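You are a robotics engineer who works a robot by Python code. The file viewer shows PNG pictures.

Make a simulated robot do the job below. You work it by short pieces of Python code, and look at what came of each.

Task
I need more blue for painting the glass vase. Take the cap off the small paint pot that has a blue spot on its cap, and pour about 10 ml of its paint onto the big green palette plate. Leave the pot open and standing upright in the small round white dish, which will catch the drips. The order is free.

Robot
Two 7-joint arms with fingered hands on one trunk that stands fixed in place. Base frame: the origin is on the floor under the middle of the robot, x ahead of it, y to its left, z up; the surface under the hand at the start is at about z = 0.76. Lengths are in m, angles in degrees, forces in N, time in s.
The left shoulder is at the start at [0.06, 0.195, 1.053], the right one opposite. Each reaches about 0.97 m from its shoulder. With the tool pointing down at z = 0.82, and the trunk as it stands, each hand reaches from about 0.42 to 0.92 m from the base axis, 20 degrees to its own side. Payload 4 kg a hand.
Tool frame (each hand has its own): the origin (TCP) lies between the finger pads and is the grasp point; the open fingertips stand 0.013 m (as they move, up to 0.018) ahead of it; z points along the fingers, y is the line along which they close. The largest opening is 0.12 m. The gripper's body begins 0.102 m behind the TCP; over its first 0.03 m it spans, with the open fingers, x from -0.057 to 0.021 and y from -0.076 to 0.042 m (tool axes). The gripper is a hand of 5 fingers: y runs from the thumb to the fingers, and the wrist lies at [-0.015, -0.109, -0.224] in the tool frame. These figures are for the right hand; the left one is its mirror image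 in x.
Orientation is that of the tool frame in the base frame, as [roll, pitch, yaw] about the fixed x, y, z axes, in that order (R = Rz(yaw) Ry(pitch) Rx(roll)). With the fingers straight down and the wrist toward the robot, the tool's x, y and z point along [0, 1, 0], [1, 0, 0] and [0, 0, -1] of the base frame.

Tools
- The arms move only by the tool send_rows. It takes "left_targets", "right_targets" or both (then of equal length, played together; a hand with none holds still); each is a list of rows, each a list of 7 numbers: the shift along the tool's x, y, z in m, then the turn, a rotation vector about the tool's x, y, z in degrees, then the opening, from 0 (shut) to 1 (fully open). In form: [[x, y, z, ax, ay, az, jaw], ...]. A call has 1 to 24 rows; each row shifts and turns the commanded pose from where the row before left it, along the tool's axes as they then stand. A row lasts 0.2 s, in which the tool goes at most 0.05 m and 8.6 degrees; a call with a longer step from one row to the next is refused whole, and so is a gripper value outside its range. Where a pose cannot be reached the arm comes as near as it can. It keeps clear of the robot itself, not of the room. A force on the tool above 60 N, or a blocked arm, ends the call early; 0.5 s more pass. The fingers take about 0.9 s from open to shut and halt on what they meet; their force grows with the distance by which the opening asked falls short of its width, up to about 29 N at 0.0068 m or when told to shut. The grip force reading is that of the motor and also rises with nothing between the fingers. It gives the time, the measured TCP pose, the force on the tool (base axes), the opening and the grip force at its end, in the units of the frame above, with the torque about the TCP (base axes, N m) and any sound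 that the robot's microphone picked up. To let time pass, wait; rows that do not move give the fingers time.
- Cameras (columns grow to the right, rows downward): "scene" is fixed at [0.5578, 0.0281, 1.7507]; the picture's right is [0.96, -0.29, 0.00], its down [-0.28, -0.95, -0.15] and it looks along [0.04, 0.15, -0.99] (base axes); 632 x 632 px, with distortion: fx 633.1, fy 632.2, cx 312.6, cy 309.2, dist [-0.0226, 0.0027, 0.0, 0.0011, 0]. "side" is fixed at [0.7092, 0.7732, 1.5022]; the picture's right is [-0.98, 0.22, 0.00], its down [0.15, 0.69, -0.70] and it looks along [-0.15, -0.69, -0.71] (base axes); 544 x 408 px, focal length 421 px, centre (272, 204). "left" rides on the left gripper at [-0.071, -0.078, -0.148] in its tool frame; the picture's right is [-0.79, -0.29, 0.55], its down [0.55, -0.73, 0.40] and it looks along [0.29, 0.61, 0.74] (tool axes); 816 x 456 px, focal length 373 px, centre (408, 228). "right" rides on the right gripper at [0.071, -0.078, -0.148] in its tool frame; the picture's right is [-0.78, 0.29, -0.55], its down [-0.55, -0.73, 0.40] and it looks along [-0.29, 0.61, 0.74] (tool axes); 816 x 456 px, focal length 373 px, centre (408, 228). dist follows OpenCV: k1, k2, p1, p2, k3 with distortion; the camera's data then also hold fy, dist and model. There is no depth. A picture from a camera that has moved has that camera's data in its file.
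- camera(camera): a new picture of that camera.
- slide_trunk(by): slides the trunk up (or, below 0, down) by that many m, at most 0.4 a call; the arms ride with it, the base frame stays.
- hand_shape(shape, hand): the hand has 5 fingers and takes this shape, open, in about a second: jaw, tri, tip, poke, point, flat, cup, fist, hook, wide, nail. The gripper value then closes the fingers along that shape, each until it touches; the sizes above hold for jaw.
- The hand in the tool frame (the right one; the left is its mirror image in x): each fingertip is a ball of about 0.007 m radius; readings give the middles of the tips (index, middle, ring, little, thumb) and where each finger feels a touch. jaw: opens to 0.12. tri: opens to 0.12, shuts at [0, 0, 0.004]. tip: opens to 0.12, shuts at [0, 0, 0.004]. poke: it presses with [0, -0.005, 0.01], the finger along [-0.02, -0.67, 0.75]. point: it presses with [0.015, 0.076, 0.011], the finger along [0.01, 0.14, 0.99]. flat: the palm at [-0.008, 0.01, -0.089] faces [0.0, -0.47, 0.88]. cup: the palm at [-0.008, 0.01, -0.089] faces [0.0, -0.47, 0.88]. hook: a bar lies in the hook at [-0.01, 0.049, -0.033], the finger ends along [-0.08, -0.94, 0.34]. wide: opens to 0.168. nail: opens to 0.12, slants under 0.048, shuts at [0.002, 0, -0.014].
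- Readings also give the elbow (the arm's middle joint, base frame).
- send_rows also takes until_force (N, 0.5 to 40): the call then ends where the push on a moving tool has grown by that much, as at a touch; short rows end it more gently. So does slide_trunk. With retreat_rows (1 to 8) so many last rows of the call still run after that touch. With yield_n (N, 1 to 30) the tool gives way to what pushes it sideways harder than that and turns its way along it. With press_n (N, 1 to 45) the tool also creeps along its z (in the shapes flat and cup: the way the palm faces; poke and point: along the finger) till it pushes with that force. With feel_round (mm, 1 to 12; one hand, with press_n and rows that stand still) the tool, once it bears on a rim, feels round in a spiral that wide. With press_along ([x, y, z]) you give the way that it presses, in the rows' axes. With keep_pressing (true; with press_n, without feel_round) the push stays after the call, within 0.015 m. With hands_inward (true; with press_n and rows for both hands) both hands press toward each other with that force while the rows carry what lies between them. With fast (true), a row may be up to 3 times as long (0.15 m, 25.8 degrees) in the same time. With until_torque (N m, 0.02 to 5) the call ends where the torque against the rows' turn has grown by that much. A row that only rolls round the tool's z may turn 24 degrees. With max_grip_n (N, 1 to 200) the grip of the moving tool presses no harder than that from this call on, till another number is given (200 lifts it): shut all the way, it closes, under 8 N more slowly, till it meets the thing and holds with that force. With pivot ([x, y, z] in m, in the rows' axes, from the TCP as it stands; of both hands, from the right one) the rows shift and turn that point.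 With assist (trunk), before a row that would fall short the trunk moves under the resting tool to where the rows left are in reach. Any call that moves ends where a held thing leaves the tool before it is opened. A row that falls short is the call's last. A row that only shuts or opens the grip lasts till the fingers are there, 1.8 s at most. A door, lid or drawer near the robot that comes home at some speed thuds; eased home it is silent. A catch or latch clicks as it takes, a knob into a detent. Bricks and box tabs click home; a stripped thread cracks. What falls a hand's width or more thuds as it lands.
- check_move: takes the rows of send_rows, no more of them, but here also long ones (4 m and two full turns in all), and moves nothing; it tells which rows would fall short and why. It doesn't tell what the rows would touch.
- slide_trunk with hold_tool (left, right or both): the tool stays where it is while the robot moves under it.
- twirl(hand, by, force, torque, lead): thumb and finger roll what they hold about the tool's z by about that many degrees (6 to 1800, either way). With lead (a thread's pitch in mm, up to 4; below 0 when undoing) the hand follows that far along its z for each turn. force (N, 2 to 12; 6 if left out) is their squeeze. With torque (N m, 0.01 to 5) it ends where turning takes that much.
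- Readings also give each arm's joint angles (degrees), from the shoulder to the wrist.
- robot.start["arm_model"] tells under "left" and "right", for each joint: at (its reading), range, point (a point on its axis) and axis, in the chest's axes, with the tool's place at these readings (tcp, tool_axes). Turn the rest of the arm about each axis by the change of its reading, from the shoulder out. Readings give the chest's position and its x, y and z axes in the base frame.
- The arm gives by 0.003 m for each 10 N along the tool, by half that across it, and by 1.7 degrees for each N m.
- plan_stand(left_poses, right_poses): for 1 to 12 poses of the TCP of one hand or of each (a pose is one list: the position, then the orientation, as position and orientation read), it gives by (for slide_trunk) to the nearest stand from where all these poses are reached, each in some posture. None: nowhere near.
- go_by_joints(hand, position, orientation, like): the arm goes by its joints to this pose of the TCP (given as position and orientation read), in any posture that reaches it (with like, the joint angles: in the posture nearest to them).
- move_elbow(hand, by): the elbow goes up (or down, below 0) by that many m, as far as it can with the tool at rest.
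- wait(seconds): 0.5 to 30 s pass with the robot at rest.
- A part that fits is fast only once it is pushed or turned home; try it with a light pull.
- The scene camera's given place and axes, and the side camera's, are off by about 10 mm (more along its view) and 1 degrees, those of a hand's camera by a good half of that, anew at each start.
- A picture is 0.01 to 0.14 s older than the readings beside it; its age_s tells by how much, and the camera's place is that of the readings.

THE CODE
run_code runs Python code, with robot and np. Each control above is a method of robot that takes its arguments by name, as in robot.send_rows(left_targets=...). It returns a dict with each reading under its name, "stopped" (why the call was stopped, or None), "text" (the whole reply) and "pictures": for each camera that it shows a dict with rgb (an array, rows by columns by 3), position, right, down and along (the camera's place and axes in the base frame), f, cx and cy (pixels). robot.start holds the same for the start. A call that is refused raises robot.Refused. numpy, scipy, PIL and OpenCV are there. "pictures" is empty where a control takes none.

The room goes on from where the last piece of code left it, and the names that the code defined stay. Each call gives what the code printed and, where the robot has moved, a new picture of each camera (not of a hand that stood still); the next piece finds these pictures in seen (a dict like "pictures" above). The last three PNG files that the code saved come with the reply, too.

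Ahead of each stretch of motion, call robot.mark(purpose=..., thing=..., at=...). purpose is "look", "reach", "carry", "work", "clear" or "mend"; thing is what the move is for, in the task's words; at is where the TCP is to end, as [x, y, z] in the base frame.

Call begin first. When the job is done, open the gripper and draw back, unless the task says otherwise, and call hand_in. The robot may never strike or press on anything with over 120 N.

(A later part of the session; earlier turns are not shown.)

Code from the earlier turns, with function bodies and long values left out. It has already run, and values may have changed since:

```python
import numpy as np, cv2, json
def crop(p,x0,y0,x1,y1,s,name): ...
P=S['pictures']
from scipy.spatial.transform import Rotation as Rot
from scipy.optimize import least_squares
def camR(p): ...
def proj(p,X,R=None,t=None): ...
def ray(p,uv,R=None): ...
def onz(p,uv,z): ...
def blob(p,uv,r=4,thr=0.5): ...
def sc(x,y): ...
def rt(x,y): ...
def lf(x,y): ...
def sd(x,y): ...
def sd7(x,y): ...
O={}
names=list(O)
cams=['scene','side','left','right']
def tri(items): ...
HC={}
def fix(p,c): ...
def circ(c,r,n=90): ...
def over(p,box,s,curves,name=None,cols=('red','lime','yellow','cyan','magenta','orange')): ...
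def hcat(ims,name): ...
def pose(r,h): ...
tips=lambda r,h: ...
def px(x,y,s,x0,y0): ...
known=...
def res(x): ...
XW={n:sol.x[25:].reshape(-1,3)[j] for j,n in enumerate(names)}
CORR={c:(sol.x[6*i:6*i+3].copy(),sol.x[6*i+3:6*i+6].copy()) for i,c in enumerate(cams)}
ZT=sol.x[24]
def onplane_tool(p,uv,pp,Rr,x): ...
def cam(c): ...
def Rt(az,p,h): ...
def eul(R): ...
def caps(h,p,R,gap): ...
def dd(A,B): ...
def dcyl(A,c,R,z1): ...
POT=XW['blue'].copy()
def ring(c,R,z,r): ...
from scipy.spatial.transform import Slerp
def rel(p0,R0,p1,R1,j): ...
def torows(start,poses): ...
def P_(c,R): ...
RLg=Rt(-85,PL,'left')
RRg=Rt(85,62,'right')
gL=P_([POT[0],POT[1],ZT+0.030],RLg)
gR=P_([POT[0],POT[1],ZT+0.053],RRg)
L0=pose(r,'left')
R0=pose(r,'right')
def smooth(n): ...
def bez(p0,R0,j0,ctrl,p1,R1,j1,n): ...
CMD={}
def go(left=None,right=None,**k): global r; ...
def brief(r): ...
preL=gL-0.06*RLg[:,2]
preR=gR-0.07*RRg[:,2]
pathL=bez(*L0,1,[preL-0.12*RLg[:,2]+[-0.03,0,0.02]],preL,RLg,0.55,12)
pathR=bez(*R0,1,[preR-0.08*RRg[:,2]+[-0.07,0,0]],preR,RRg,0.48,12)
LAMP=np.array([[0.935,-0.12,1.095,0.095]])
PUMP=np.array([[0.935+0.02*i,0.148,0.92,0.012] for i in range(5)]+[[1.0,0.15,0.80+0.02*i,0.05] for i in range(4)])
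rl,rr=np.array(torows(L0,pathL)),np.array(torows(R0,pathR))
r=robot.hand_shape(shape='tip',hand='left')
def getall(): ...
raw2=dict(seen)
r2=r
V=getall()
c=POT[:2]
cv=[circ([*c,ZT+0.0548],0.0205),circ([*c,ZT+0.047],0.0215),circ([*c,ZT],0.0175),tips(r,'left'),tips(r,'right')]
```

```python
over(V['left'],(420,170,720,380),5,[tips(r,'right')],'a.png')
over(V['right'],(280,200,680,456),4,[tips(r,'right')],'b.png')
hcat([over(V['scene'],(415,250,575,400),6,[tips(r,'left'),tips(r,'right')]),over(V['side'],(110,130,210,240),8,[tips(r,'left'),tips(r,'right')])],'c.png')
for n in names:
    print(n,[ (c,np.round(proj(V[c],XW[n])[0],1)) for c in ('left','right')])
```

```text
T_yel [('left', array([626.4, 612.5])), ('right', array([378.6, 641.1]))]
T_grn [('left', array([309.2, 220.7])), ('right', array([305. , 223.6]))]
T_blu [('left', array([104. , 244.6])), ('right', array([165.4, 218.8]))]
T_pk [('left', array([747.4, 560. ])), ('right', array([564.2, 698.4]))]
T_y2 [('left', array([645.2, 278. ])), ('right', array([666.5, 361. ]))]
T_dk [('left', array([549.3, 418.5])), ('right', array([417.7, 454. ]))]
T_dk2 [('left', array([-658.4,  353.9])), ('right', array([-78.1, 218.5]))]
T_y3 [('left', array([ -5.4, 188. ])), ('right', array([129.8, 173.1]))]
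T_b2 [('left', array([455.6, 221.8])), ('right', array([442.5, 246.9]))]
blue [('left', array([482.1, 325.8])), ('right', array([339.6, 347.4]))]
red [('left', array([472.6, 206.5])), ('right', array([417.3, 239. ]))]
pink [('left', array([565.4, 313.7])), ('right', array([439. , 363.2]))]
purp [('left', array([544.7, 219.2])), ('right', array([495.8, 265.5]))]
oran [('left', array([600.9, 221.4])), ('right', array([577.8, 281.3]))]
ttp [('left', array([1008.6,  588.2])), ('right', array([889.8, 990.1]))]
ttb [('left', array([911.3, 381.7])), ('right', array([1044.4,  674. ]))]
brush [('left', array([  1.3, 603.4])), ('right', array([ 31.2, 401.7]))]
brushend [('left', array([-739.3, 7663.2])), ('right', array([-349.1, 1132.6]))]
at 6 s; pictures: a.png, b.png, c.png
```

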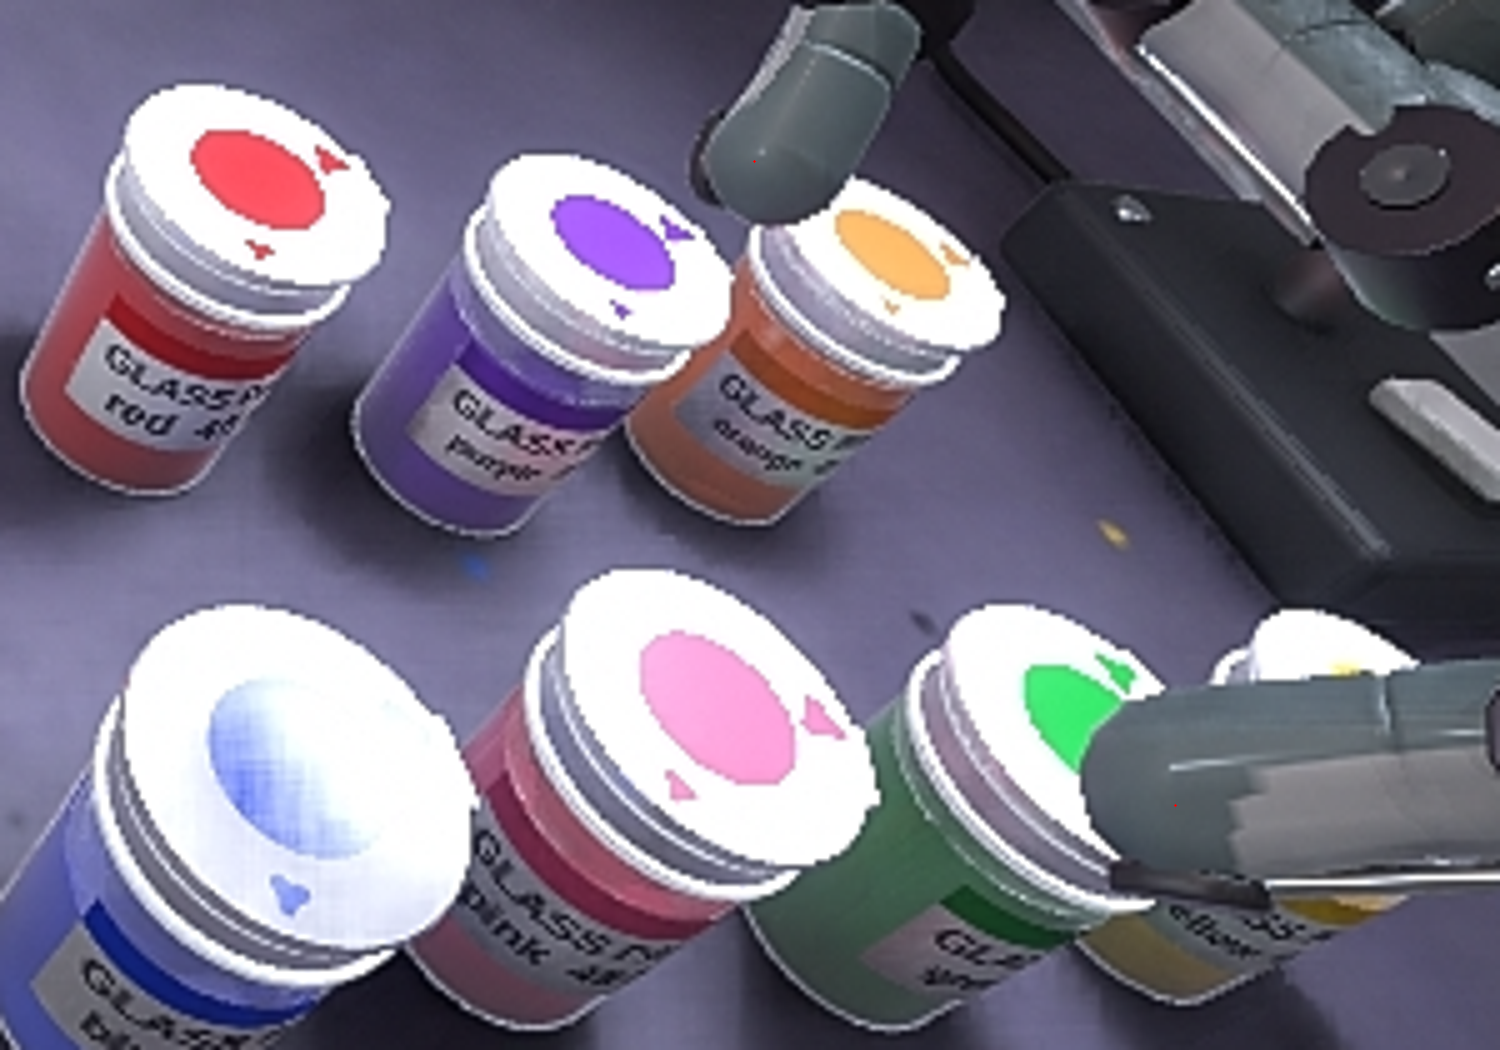

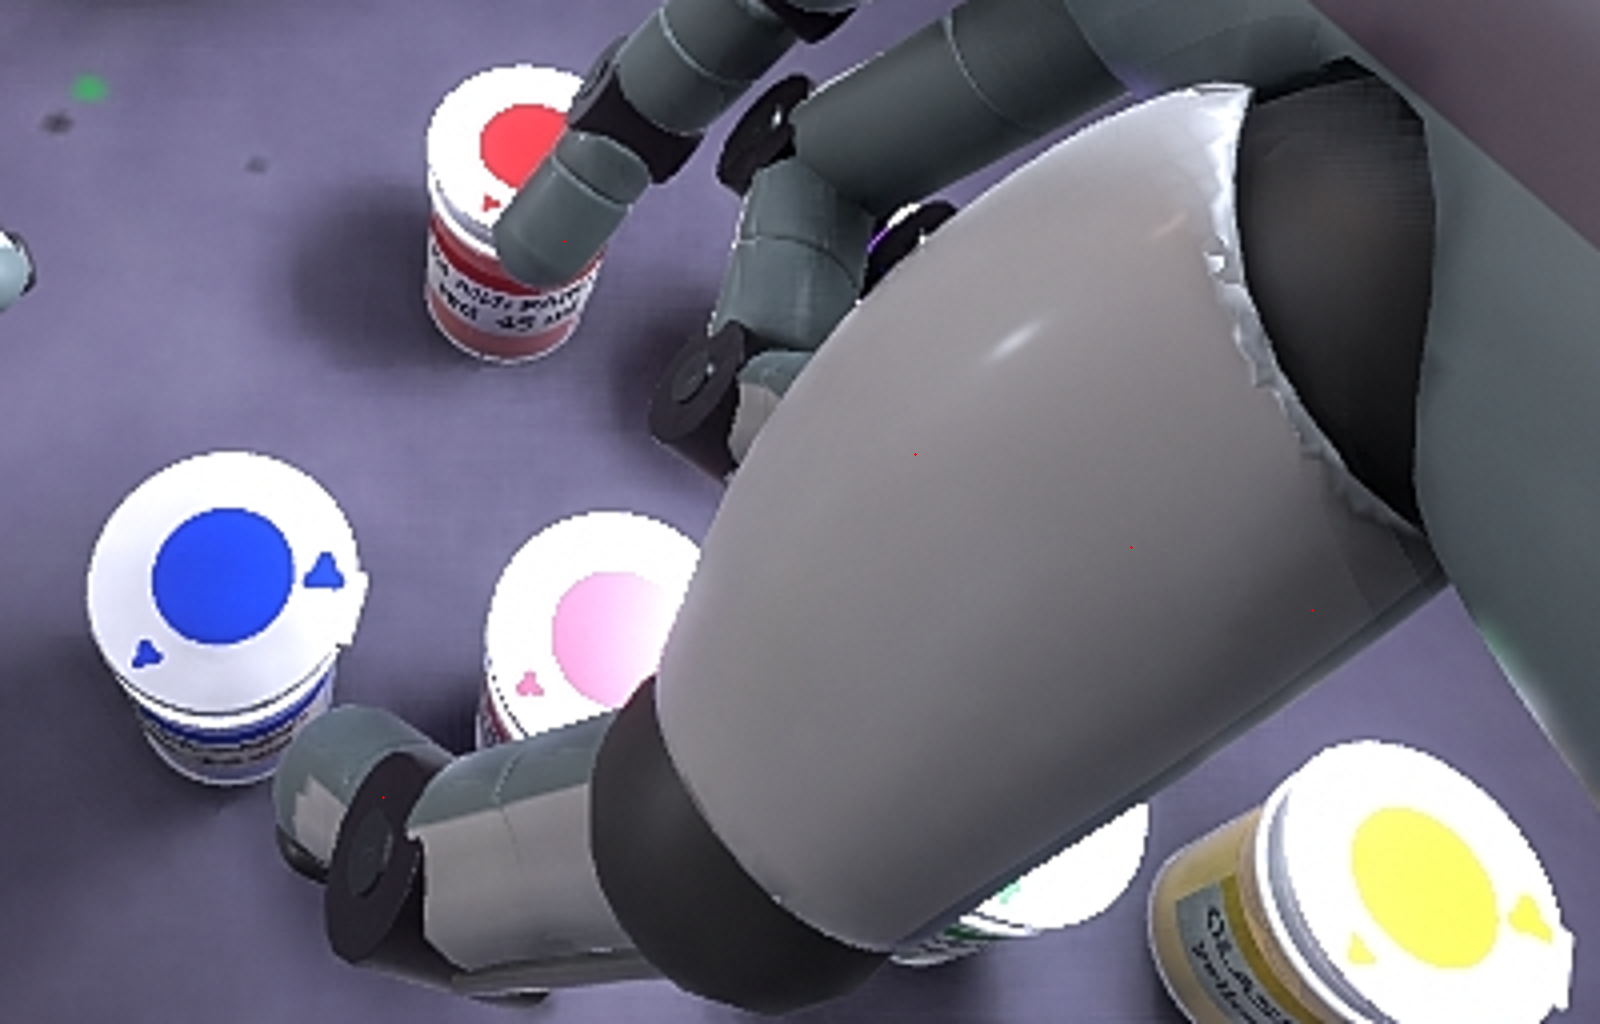

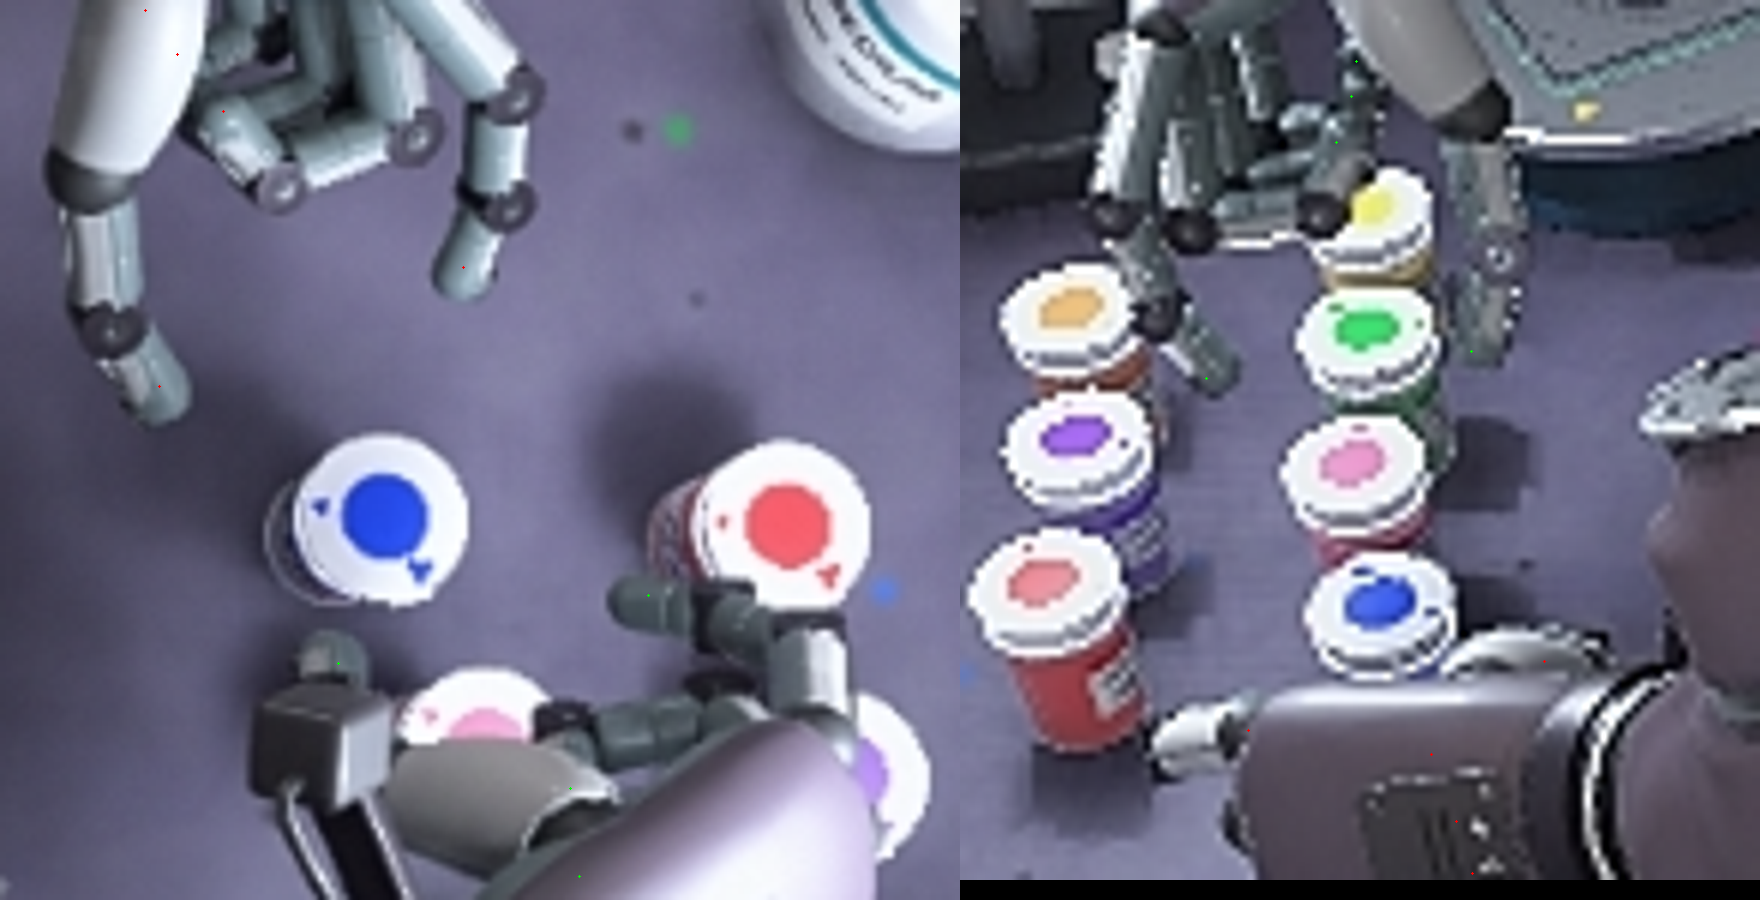

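```python
def L5(x,y): return px(x,y,5,420,170)
def R4(x,y): return px(x,y,4,280,200)
def S6(x,y): return px(x,y,6,415,250)
views={'scene':('scene',P['scene']),'side':('side',P['side']),'left':('left',P['left']),'right':('right',P['right']),'left2':('left',raw2['left']),'right2':('right',raw2['right'])}
O2={n:dict(d) for n,d in O.items()}
def add(n,v,uv,b=0):
    uv=np.array(uv,float)
    if b:
        q=blob(views[v][1],uv,r=b); print(n,v,np.round(q-uv,1))
        if np.linalg.norm(q-uv)<2: uv=q
    O2.setdefault(n,{})[v]=uv
for n,uv in dict(red=(258,179),purp=(613,243),oran=(893,254),pink=(717,708),blue=(298,768)).items(): add(n,'left2',L5(*uv))
add('T_y2','left2',L5(1114,533),6);add('T_dk','left2',(546.5,415),8)
add('blue','right2',px(875,684,6,190,230));add('T_grn','right2',R4(89,88),7)
add('yelc','right2',R4(1425,888));add('yelc','scene',sc(1039,920));add('yelc','side',sd7(422,110))
add('bt','left2',px(710,713,6,360,230));add('bt','right2',px(760,802,6,190,230));add('bt','scene',S6(321,507));add('bt','right',px(240,390,14,165,112));add('bt','left',px(390,259,6,590,0))
add('pt','left2',L5(681,787));add('pt','right2',R4(530,685));add('pt','scene',S6(430,715))
add('rt','left2',L5(260,249));add('rt','right2',R4(490,204));add('rt','scene',S6(723,521))
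add('T_d3','right2',R4(57,122),6);add('T_d3','scene',S6(634,130));add('T_d3','right',rt(561,228),4);add('T_d3','left',lf(460,203),3)
add('T_d4','right2',R4(256,164),5);add('T_d4','scene',S6(697,298));add('T_d4','right',rt(659,293),4);add('T_d4','left',lf(543,139),4)
add('T_d4','left2',px(379,622,6,360,230),0); O2['T_d4'].pop('left2')
names2=list(O2)
X02=np.array([tri([(fix(views[v][1],views[v][0]),uv) for v,uv in O2[n].items()]) for n in names2])
# finger observations: (view, reading, hand, finger, uv, sigma)
F=[('left2',r2,'left',0,px(168,165,6,360,230),1),('left2',r2,'left',4,px(487,1113,6,360,230),1.3),('left2',r2,'right',0,L5(769,158),1),('left2',r2,'right',4,L5(1168,785),1),
('right2',r2,'left',0,px(512,228,6,190,230),1),('right2',r2,'left',4,px(192,1013,6,190,230),1),('right2',r2,'right',0,px(1357,178,6,190,230),1),('right2',r2,'right',4,px(1072,995,6,190,230),1.3),
('scene',r2,'left',0,S6(463,268),.6),('scene',r2,'left',4,S6(156,391),.6),('scene',r2,'right',0,S6(638,602),.6),('scene',r2,'right',4,S6(332,665),.6),
('side',r2,'right',0,px(1212-960,368,8,110,130),.7),('side',r2,'right',4,px(1478-960,338,8,110,130),.7)]
def mount(p,c,x):
    R=camR(p)
    if c in('left','right'): dt,dr=R@x[:3],R@x[3:]
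    else: dt,dr=x[:3],x[3:]
    return Rot.from_rotvec(dr).as_matrix()@R,np.array(p['position'])+dt
hv=['left','right','left2','right2']
def res2(x,show=False):
    M={c:x[6*i:6*i+6] for i,c in enumerate(cams)};zt=x[24];fo=x[25:31].reshape(2,3);jit=x[31:55].reshape(4,6);X=x[55:].reshape(-1,3);r=[]
    for i,c in enumerate(cams):
        if i<2: r+=list(M[c][:3]/0.007)+list(M[c][3:]/np.radians(.6))
        else: r+=list(M[c][:3]/[.003,.003,.006])+list(M[c][3:]/np.radians(.4))
    r+=list(fo.ravel()/0.002)+list((jit/[.0005,.0005,.0005,.0015,.0015,.0015]).ravel())
    RT={}
    for v,(c,p) in views.items():
        R,t=mount(p,c,M[c])
        if v in hv: j=jit[hv.index(v)];RT[v+'o']=(R,t);R=Rot.from_rotvec(j[3:]).as_matrix()@R;t=t+j[:3]
        RT[v]=(R,t)
    for j,n in enumerate(names2):
        for v,uv in O2[n].items():
            e=proj(views[v][1],X[j],*RT[v])[0]-uv; r+=list(e/0.45)
            if show and np.abs(e).max()>0.9: print(n,v,np.round(e,1))
        if n.startswith('T_'): r.append((X[j,2]-zt)/0.0003)
    for v,rd,h,f,uv,sg in F:
        pp,RR_=pose(rd,h);o=fo[0 if f==0 else 1]*([-1,1,1] if h=='left' else [1,1,1])
        e=proj(views[v][1],pp+RR_@(np.array(rd[h+'_fingertips'][f])+o),*RT[v+'o' if v.startswith(h) else v])[0]-uv; r+=list(e/sg)
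        if show: print(v,h,f,np.round(e,1))
    for cc,Xk,uv,sg in known:
        e=proj(views[cc][1],Xk,*RT[cc])[0]-uv; r+=list(e/(sg*(5 if cc in hv else 1.6)))
        if show: print('k',cc,np.round(e,1))
    return np.array(r)
x0=np.r_[np.concatenate([np.r_[CORR[c]] if c not in HC else np.r_[HC[c]] for c in cams]),ZT,np.zeros(30),X02.ravel()]
sol2=least_squares(res2,x0,loss='soft_l1');x=sol2.x;print(sol2.cost,x[24]);res2(x,True)
for i,c in enumerate(cams): print(c,np.round(x[6*i:6*i+3]*1000,1),np.round(np.degrees(x[6*i+3:6*i+6]),2))
print('fo',np.round(x[25:31]*1000,1));print(np.round(x[31:55].reshape(4,6)*1000,1))
XW2={n:x[55:].reshape(-1,3)[j] for j,n in enumerate(names2)}
for n in ('blue','pink','red','bt','purp','oran','T_yel'): print(n,np.round(XW2[n],4))
```

```text
T_y2 left2 [-0.1  0.3]
T_dk left2 [-0.3 -0.6]
T_grn right2 [0.2 0.2]
T_d3 right2 [0.2 0.4]
T_d3 right [0.2 0.3]
T_d3 left [0.1 0.1]
T_d4 right2 [0.1 0.6]
T_d4 right [0.1 0.2]
T_d4 left [ 0.4 -0.2]
27.12556771301278 0.7592117050126486
left2 left 0 [-1.4 -0.5]
left2 left 4 [-0.1  0.6]
left2 right 0 [-0.3  0. ]
left2 right 4 [0.7 0.7]
right2 left 0 [-0.1  1.2]
right2 left 4 [ 0.3 -0.3]
right2 right 0 [ 0.1 -0.3]
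right2 right 4 [0.2 0.2]
scene left 0 [-0.8  0.7]
scene left 4 [ 0.7 -0.1]
scene right 0 [ 0.4 -0.8]
scene right 4 [ 0.6 -0.6]
side right 0 [0.4 0.1]
side right 4 [-0.4  0.9]
k right [-2.3 -0.8]
k right [-2.   0.8]
k right [-2.5  0.3]
k right [-2.  -1.2]
k left [ 3.  -3.7]
k left [ 3.3 -1.6]
k left [ 3.5 -2.2]
k left [ 3.  -1.4]
k scene [-1.4 -1.6]
k scene [-0.9 -0. ]
k scene [0.5 0.9]
k scene [2.4 0.6]
k side [-1.4 -0.6]
k side [0.9 0. ]
k side [0.2 0. ]
scene [ 3.5  1.8 -2.5] [-0.39  0.41  0.26]
side [7.1 2.5 2.4] [-0.18 -0.23  0.23]
left [ 2.9 -3.6 10.1] [-0.05  0.27 -0.07]
right [ 0.6 -0.1  3.4] [-0.03 -0.05  0.28]
fo [ 0.7 -0.6 -0.4  0.9  0.4  0.2]
[[ 0.1 -0.1 -0.6 -0.   1.1 -0.3]
 [ 0.2  0.5 -0.3  1.3  0.3  0.4]
 [-0.1 -0.1  0.3 -0.7 -0.2  0.4]
 [-0.3 -0.4 -0.  -0.7  0.2 -0.6]]
blue [0.8208 0.0551 0.8141]
pink [ 0.8263 -0.0069  0.8144]
red [0.9158 0.0248 0.8143]
bt [0.8064 0.062  0.8146]
purp [ 0.9084 -0.0369  0.8146]
oran [ 0.9117 -0.099   0.8147]
T_yel [ 0.6973 -0.0054  0.7592]
at 6 s; pictures: none, as the robot has not moved
```

```python
for i,c in enumerate(cams):
    if c in HC: HC[c]=(x[6*i:6*i+3].copy(),x[6*i+3:6*i+6].copy())
    else: CORR[c]=(x[6*i:6*i+3].copy(),x[6*i+3:6*i+6].copy())
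ZT=x[24];POT=XW2['blue'].copy();XW=XW2
Q={c:fix(P[c],c) for c in cams}; V={c:fix(raw2[c],c) for c in cams}
def C10(x,y): return px(x,y,10,410,280)
def fitcirc(items,c,r0,z0,free=False):
    def f(q):
        cc=c+q[2:4] if free else c
        out=[]
        for p,uvs in items:
            cv=proj(p,circ([cc[0],cc[1],q[1]],q[0],1500))
            for uv in uvs: out.append(np.linalg.norm(cv-uv,axis=1).min())
        return np.array(out)
    s=least_squares(f,[r0,z0]+([0,0] if free else []),diff_step=None,x_scale=0.001,jac='3-point')
    return np.round([s.x[0]*1000,(s.x[1]-ZT)*1000,*(s.x[2:]*1000)],2),np.round(np.sqrt(np.mean(s.fun**2)),2)
def fitrz(p,uvs,c):
    best=[]
    for z in np.arange(-0.004,0.062,0.0001):
        d=np.array([np.linalg.norm(onz(p,uv,ZT+z)[:2]-c) for uv in uvs]);best.append((d.std(),z,d.mean()))
    s,z,R=min(best);return dict(z=round(z*1000,1),R=round(R*1000,2),sd=round(s*1000,2))
c=POT[:2]
print('top',fitrz(V['left'],[C10(*u) for u in [(600,108),(450,152),(360,260),(352,360),(400,490),(500,630),(620,730),(780,795),(900,780),(1000,710),(1042,600),(900,255),(750,145)]],c))
print('line',fitrz(V['left'],[C10(*u) for u in [(335,400),(370,500),(450,625),(550,720),(690,803)]],c))
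print('flange in',fitrz(V['left'],[C10(*u) for u in [(312,420),(340,520),(420,650),(550,775),(720,840),(830,825)]],c))
print('flange out',fitrz(V['left'],[C10(*u) for u in [(335,295),(288,400),(295,500),(370,640),(500,778),(620,848),(750,870),(880,810)]],c))
print('level',fitrz(V['left'],[C10(*u) for u in [(260,480),(228,550),(230,630),(265,730)]],c))
print('bottom',fitrz(V['left'],[C10(*u) for u in [(72,780),(85,900),(160,1030),(270,1115),(400,1138),(480,1105)]],c))
cv=[circ([*c,ZT+0.055],0.0202),circ([*c,ZT+0.047],0.0208),circ([*c,ZT],0.017),circ([*c,ZT+0.033],0.018)]
over(V['left'],(410,280,530,400),10,cv,'a.png')
```

```text
top {'z': np.float64(55.3), 'R': np.float64(20.33), 'sd': np.float64(0.32)}
line {'z': np.float64(56.0), 'R': np.float64(22.5), 'sd': np.float64(0.16)}
flange in {'z': np.float64(49.4), 'R': np.float64(20.31), 'sd': np.float64(0.25)}
flange out {'z': np.float64(46.1), 'R': np.float64(20.27), 'sd': np.float64(0.36)}
level {'z': np.float64(29.1), 'R': np.float64(17.68), 'sd': np.float64(0.18)}
bottom {'z': np.float64(0.1), 'R': np.float64(17.12), 'sd': np.float64(0.17)}
at 6 s; pictures: a.png
```

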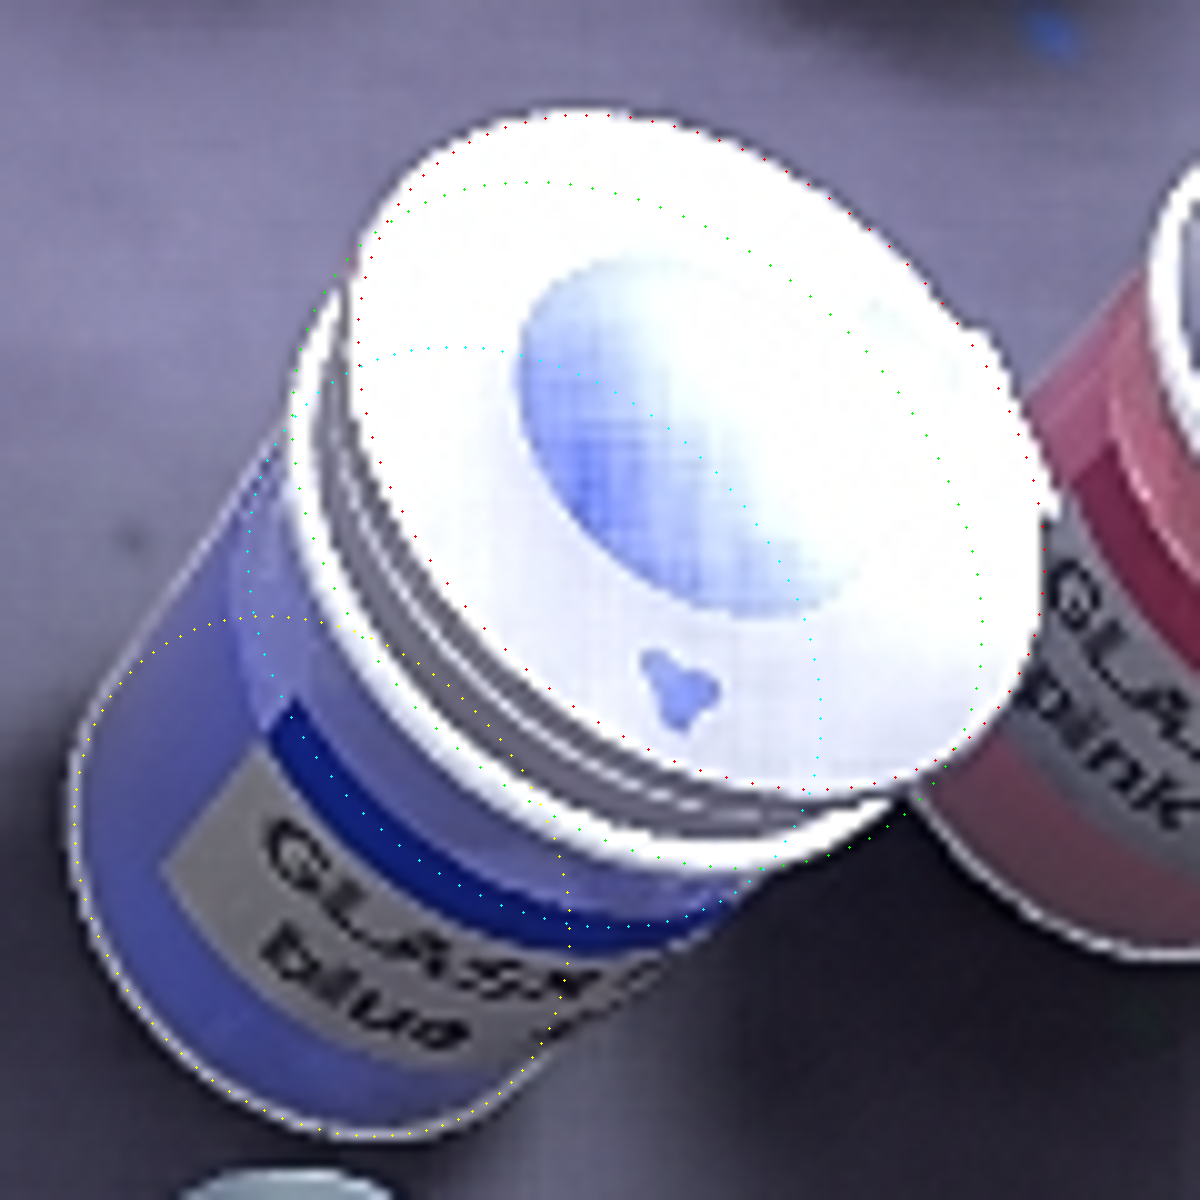

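```python
PINCH=np.array([0,0,0.005])
gL=P_([POT[0],POT[1],ZT+0.030],RLg); gR=P_([POT[0],POT[1],ZT+0.052],RRg)
eL=pose(r,'left')[0]-CMD['left'][0]; eR=pose(r,'right')[0]-CMD['right'][0]
go(bez(*CMD['left'],[],gL-eL,RLg,0.44,5),bez(*CMD['right'],[],gR-eR-0.03*RRg[:,2],RRg,0.46,5));brief(r)
print('left pinch vs goal',np.round((tips(r,'left')[[0,4]].mean(0)-[POT[0],POT[1],ZT+0.030])*1000,1))
V=getall();cv=[circ([*POT[:2],ZT+0.055],0.0202),circ([*POT[:2],ZT],0.017),tips(r,'left'),tips(r,'right')]
over(V['left'],(330,220,570,456),5,cv,'a.png');over(V['right'],(230,220,470,456),5,cv,'b.png')
```

```text
left err mm [-3.7  0.5 -0.9] deg [ 0.2  -0.04  0.08]
right err mm [-0.2 -0.9  3.7] deg [ 0.2  -0.02  0.3 ]
time: 7.6
left_position: [0.8176, 0.0583, 0.7905]
left_orientation: [179.9, 53.8, 95.0]
left_contact_force: [-0.7, 0.7, -0.1]
left_wrist_torque: [0.02, 0.0, 0.0]
left_finger_gap: 0.0541
left_gripper_force: 0.0
left_shape: tip
left_fingertips: [[-0.0002, 0.034, 0.0046], [0.0081, -0.0084, -0.0561], [0.024, -0.0098, -0.0661], [0.0368, -0.011, -0.0736], [-0.0003, -0.0344, 0.0038]]
left_joint angles: [19.9, 71.5, 34.3, 59.3, 11.7, 16.2, -13.2]
left_elbow: [0.3903, 0.3139, 1.0989]
right_position: [0.8173, 0.0389, 0.8439]
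right_orientation: [180.0, -28.2, 85.3]
right_contact_force: [0.1, 0.4, 0.5]
right_wrist_torque: [-0.02, 0.02, 0.02]
right_finger_gap: 0.0549
right_gripper_force: 0.0
right_shape: tip
right_fingertips: [[0.0001, 0.034, 0.0043], [-0.0096, -0.007, -0.0557], [-0.0248, -0.0104, -0.0662], [-0.0371, -0.0114, -0.0741], [-0.0018, -0.0356, 0.0036]]
right_joint angles: [-14.9, 63.4, -0.3, 68.3, -30.9, 10.6, 50.4]
right_elbow: [0.3821, -0.1583, 1.1993]
left joints allow a turn about the tool's z of: [50.0, -70.0]
right joints allow a turn about the tool's z of: [60.0, -70.0] stopped: None
left pinch vs goal [-3.1 -0.3 -1. ]
at 8 s; pictures: scene, right, left, side, a.png, b.png
```

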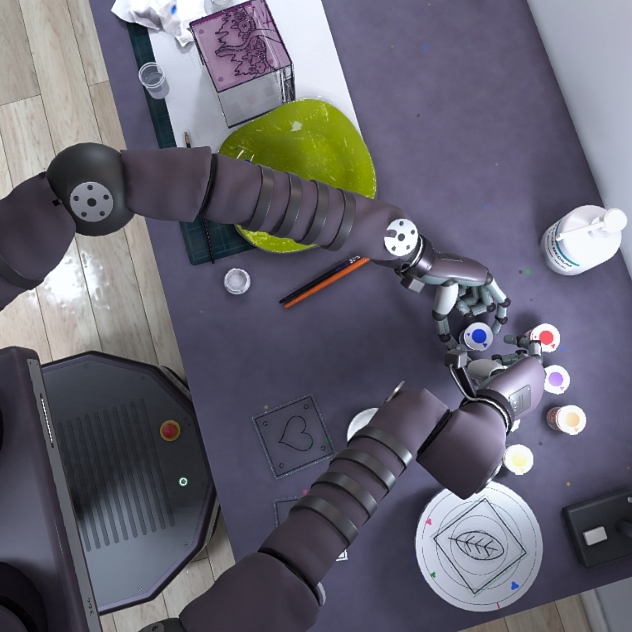

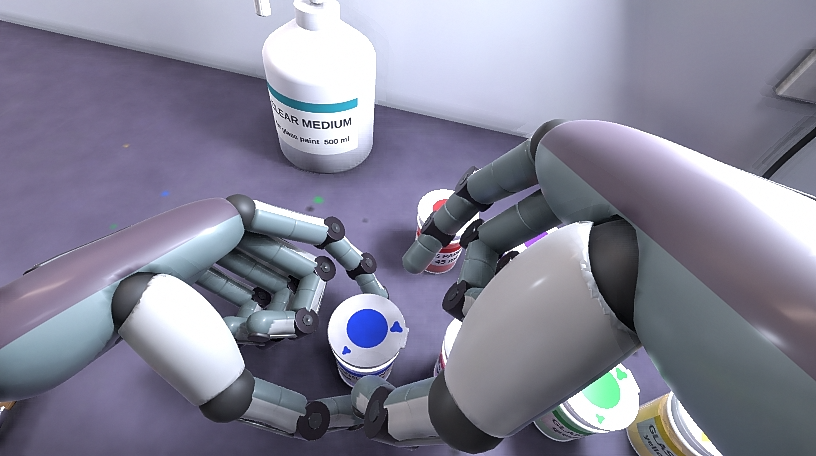

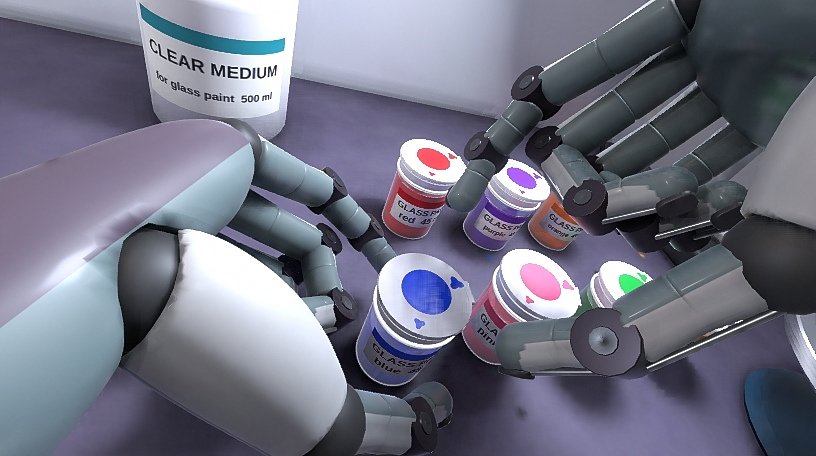

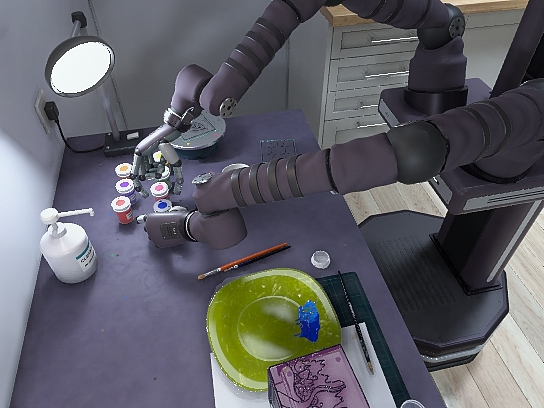

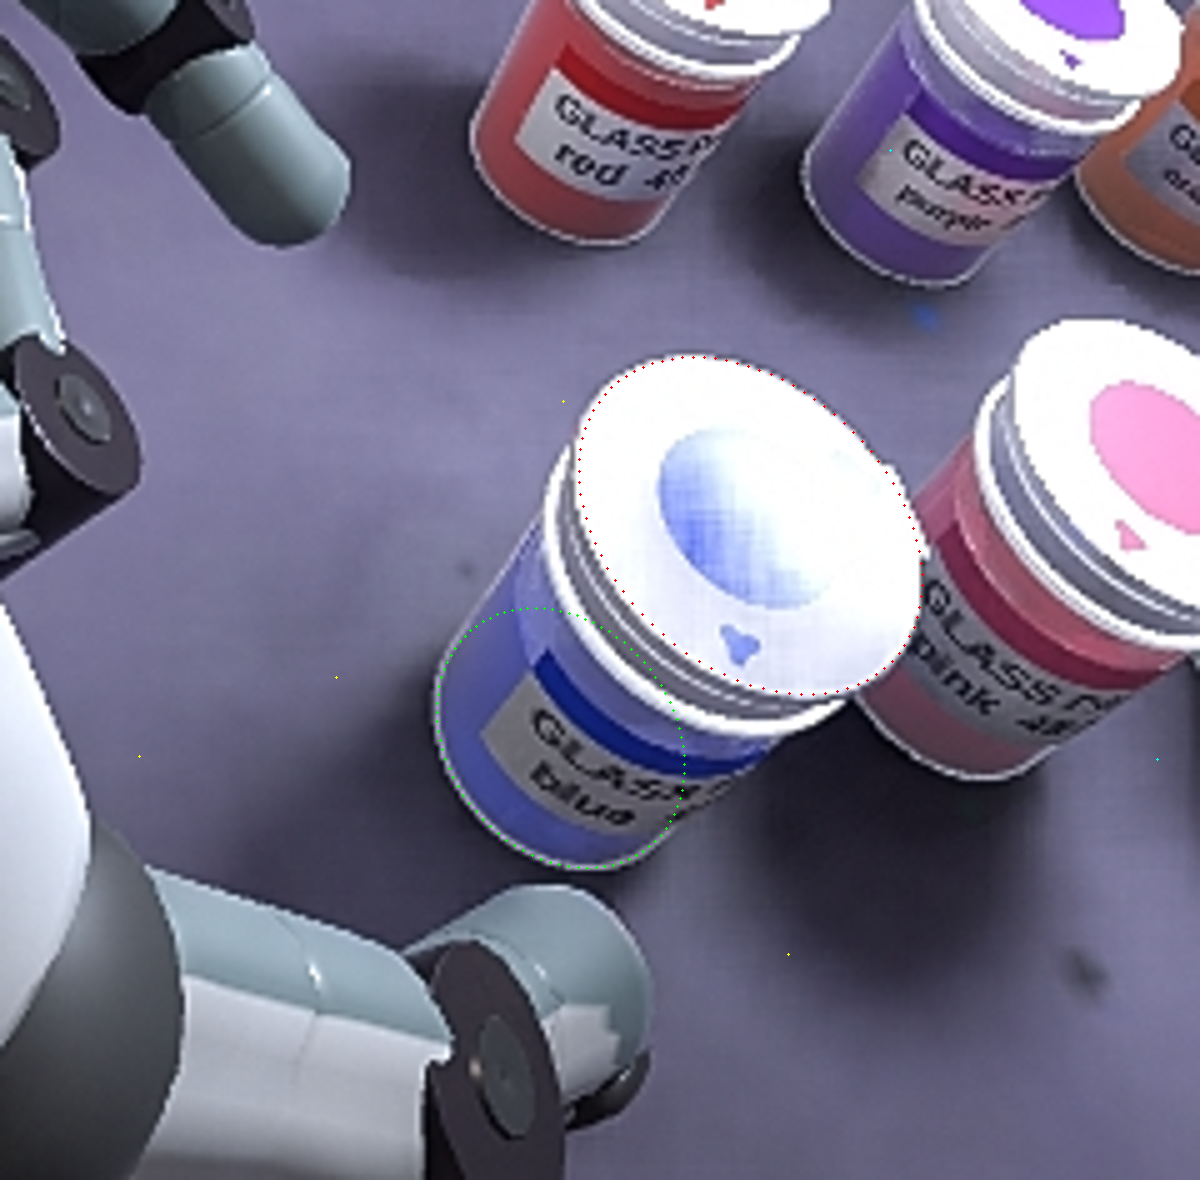

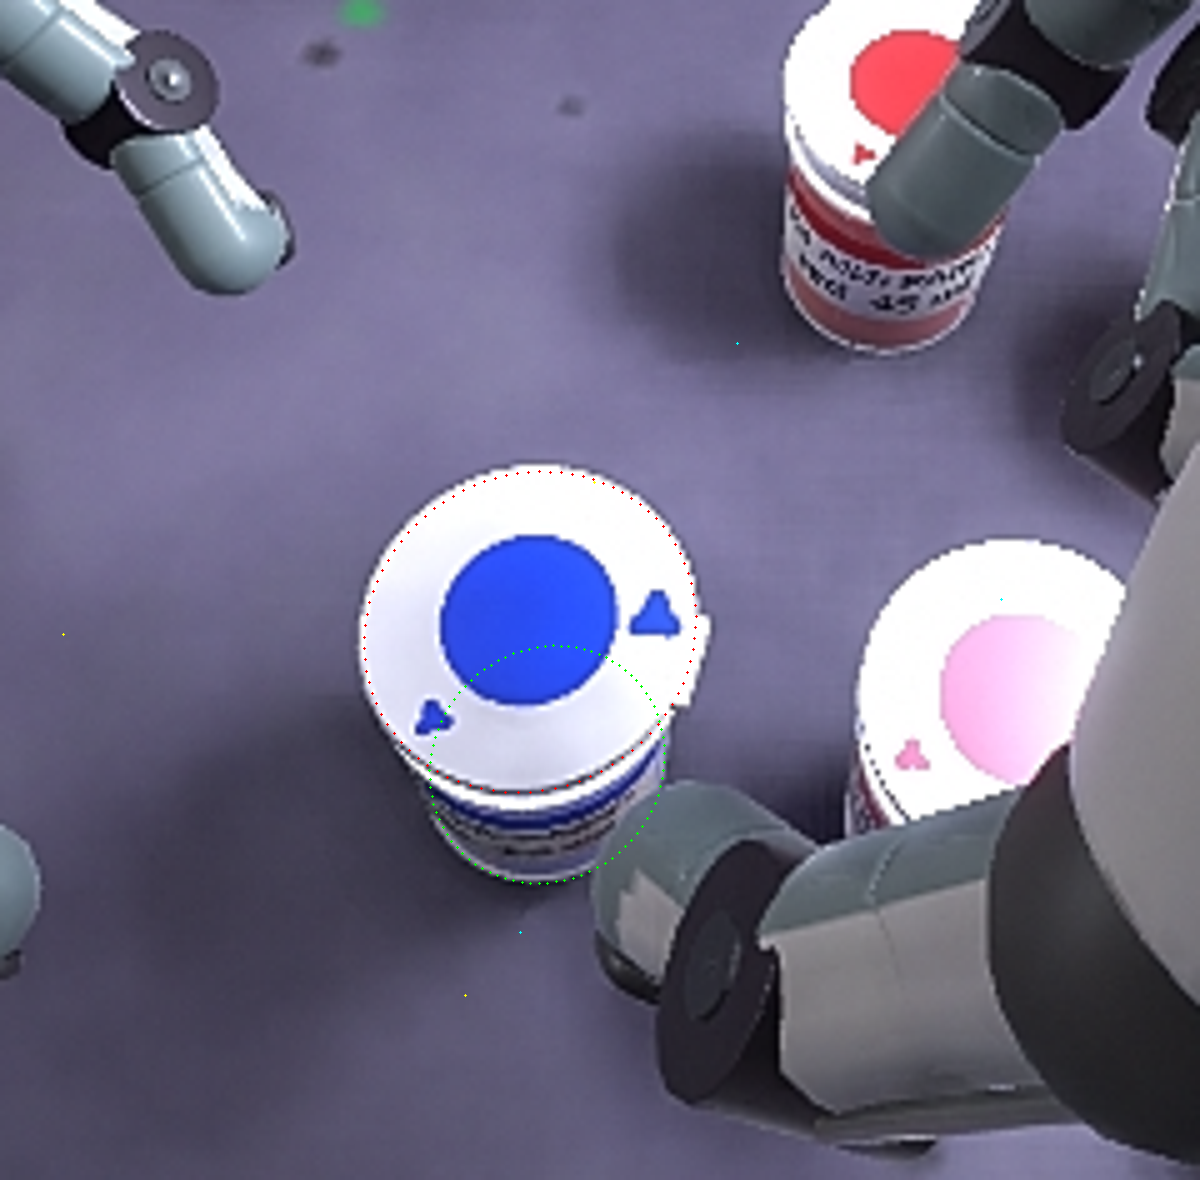

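```python
print(r['chest position'],r['chest axes'],list(r.get('pictures',{})))
V=getall();cv=[circ([*POT[:2],ZT+0.055],0.0202),circ([*POT[:2],ZT],0.017),tips(r,'left'),tips(r,'right')]
over(V['left'],(320,170,560,456),5,cv,'a.png');over(V['right'],(250,220,470,456),5,cv,'b.png')
over(V['scene'],(420,280,540,390),9,cv,'c.png')
```

```text
[0.0024, 0.0002, 1.0528] [[1.0, 0.0, -0.0033], [0.0, 1.0, -0.0006], [0.0033, 0.0006, 1.0]] []
at 8 s; pictures: a.png, b.png, c.png
```

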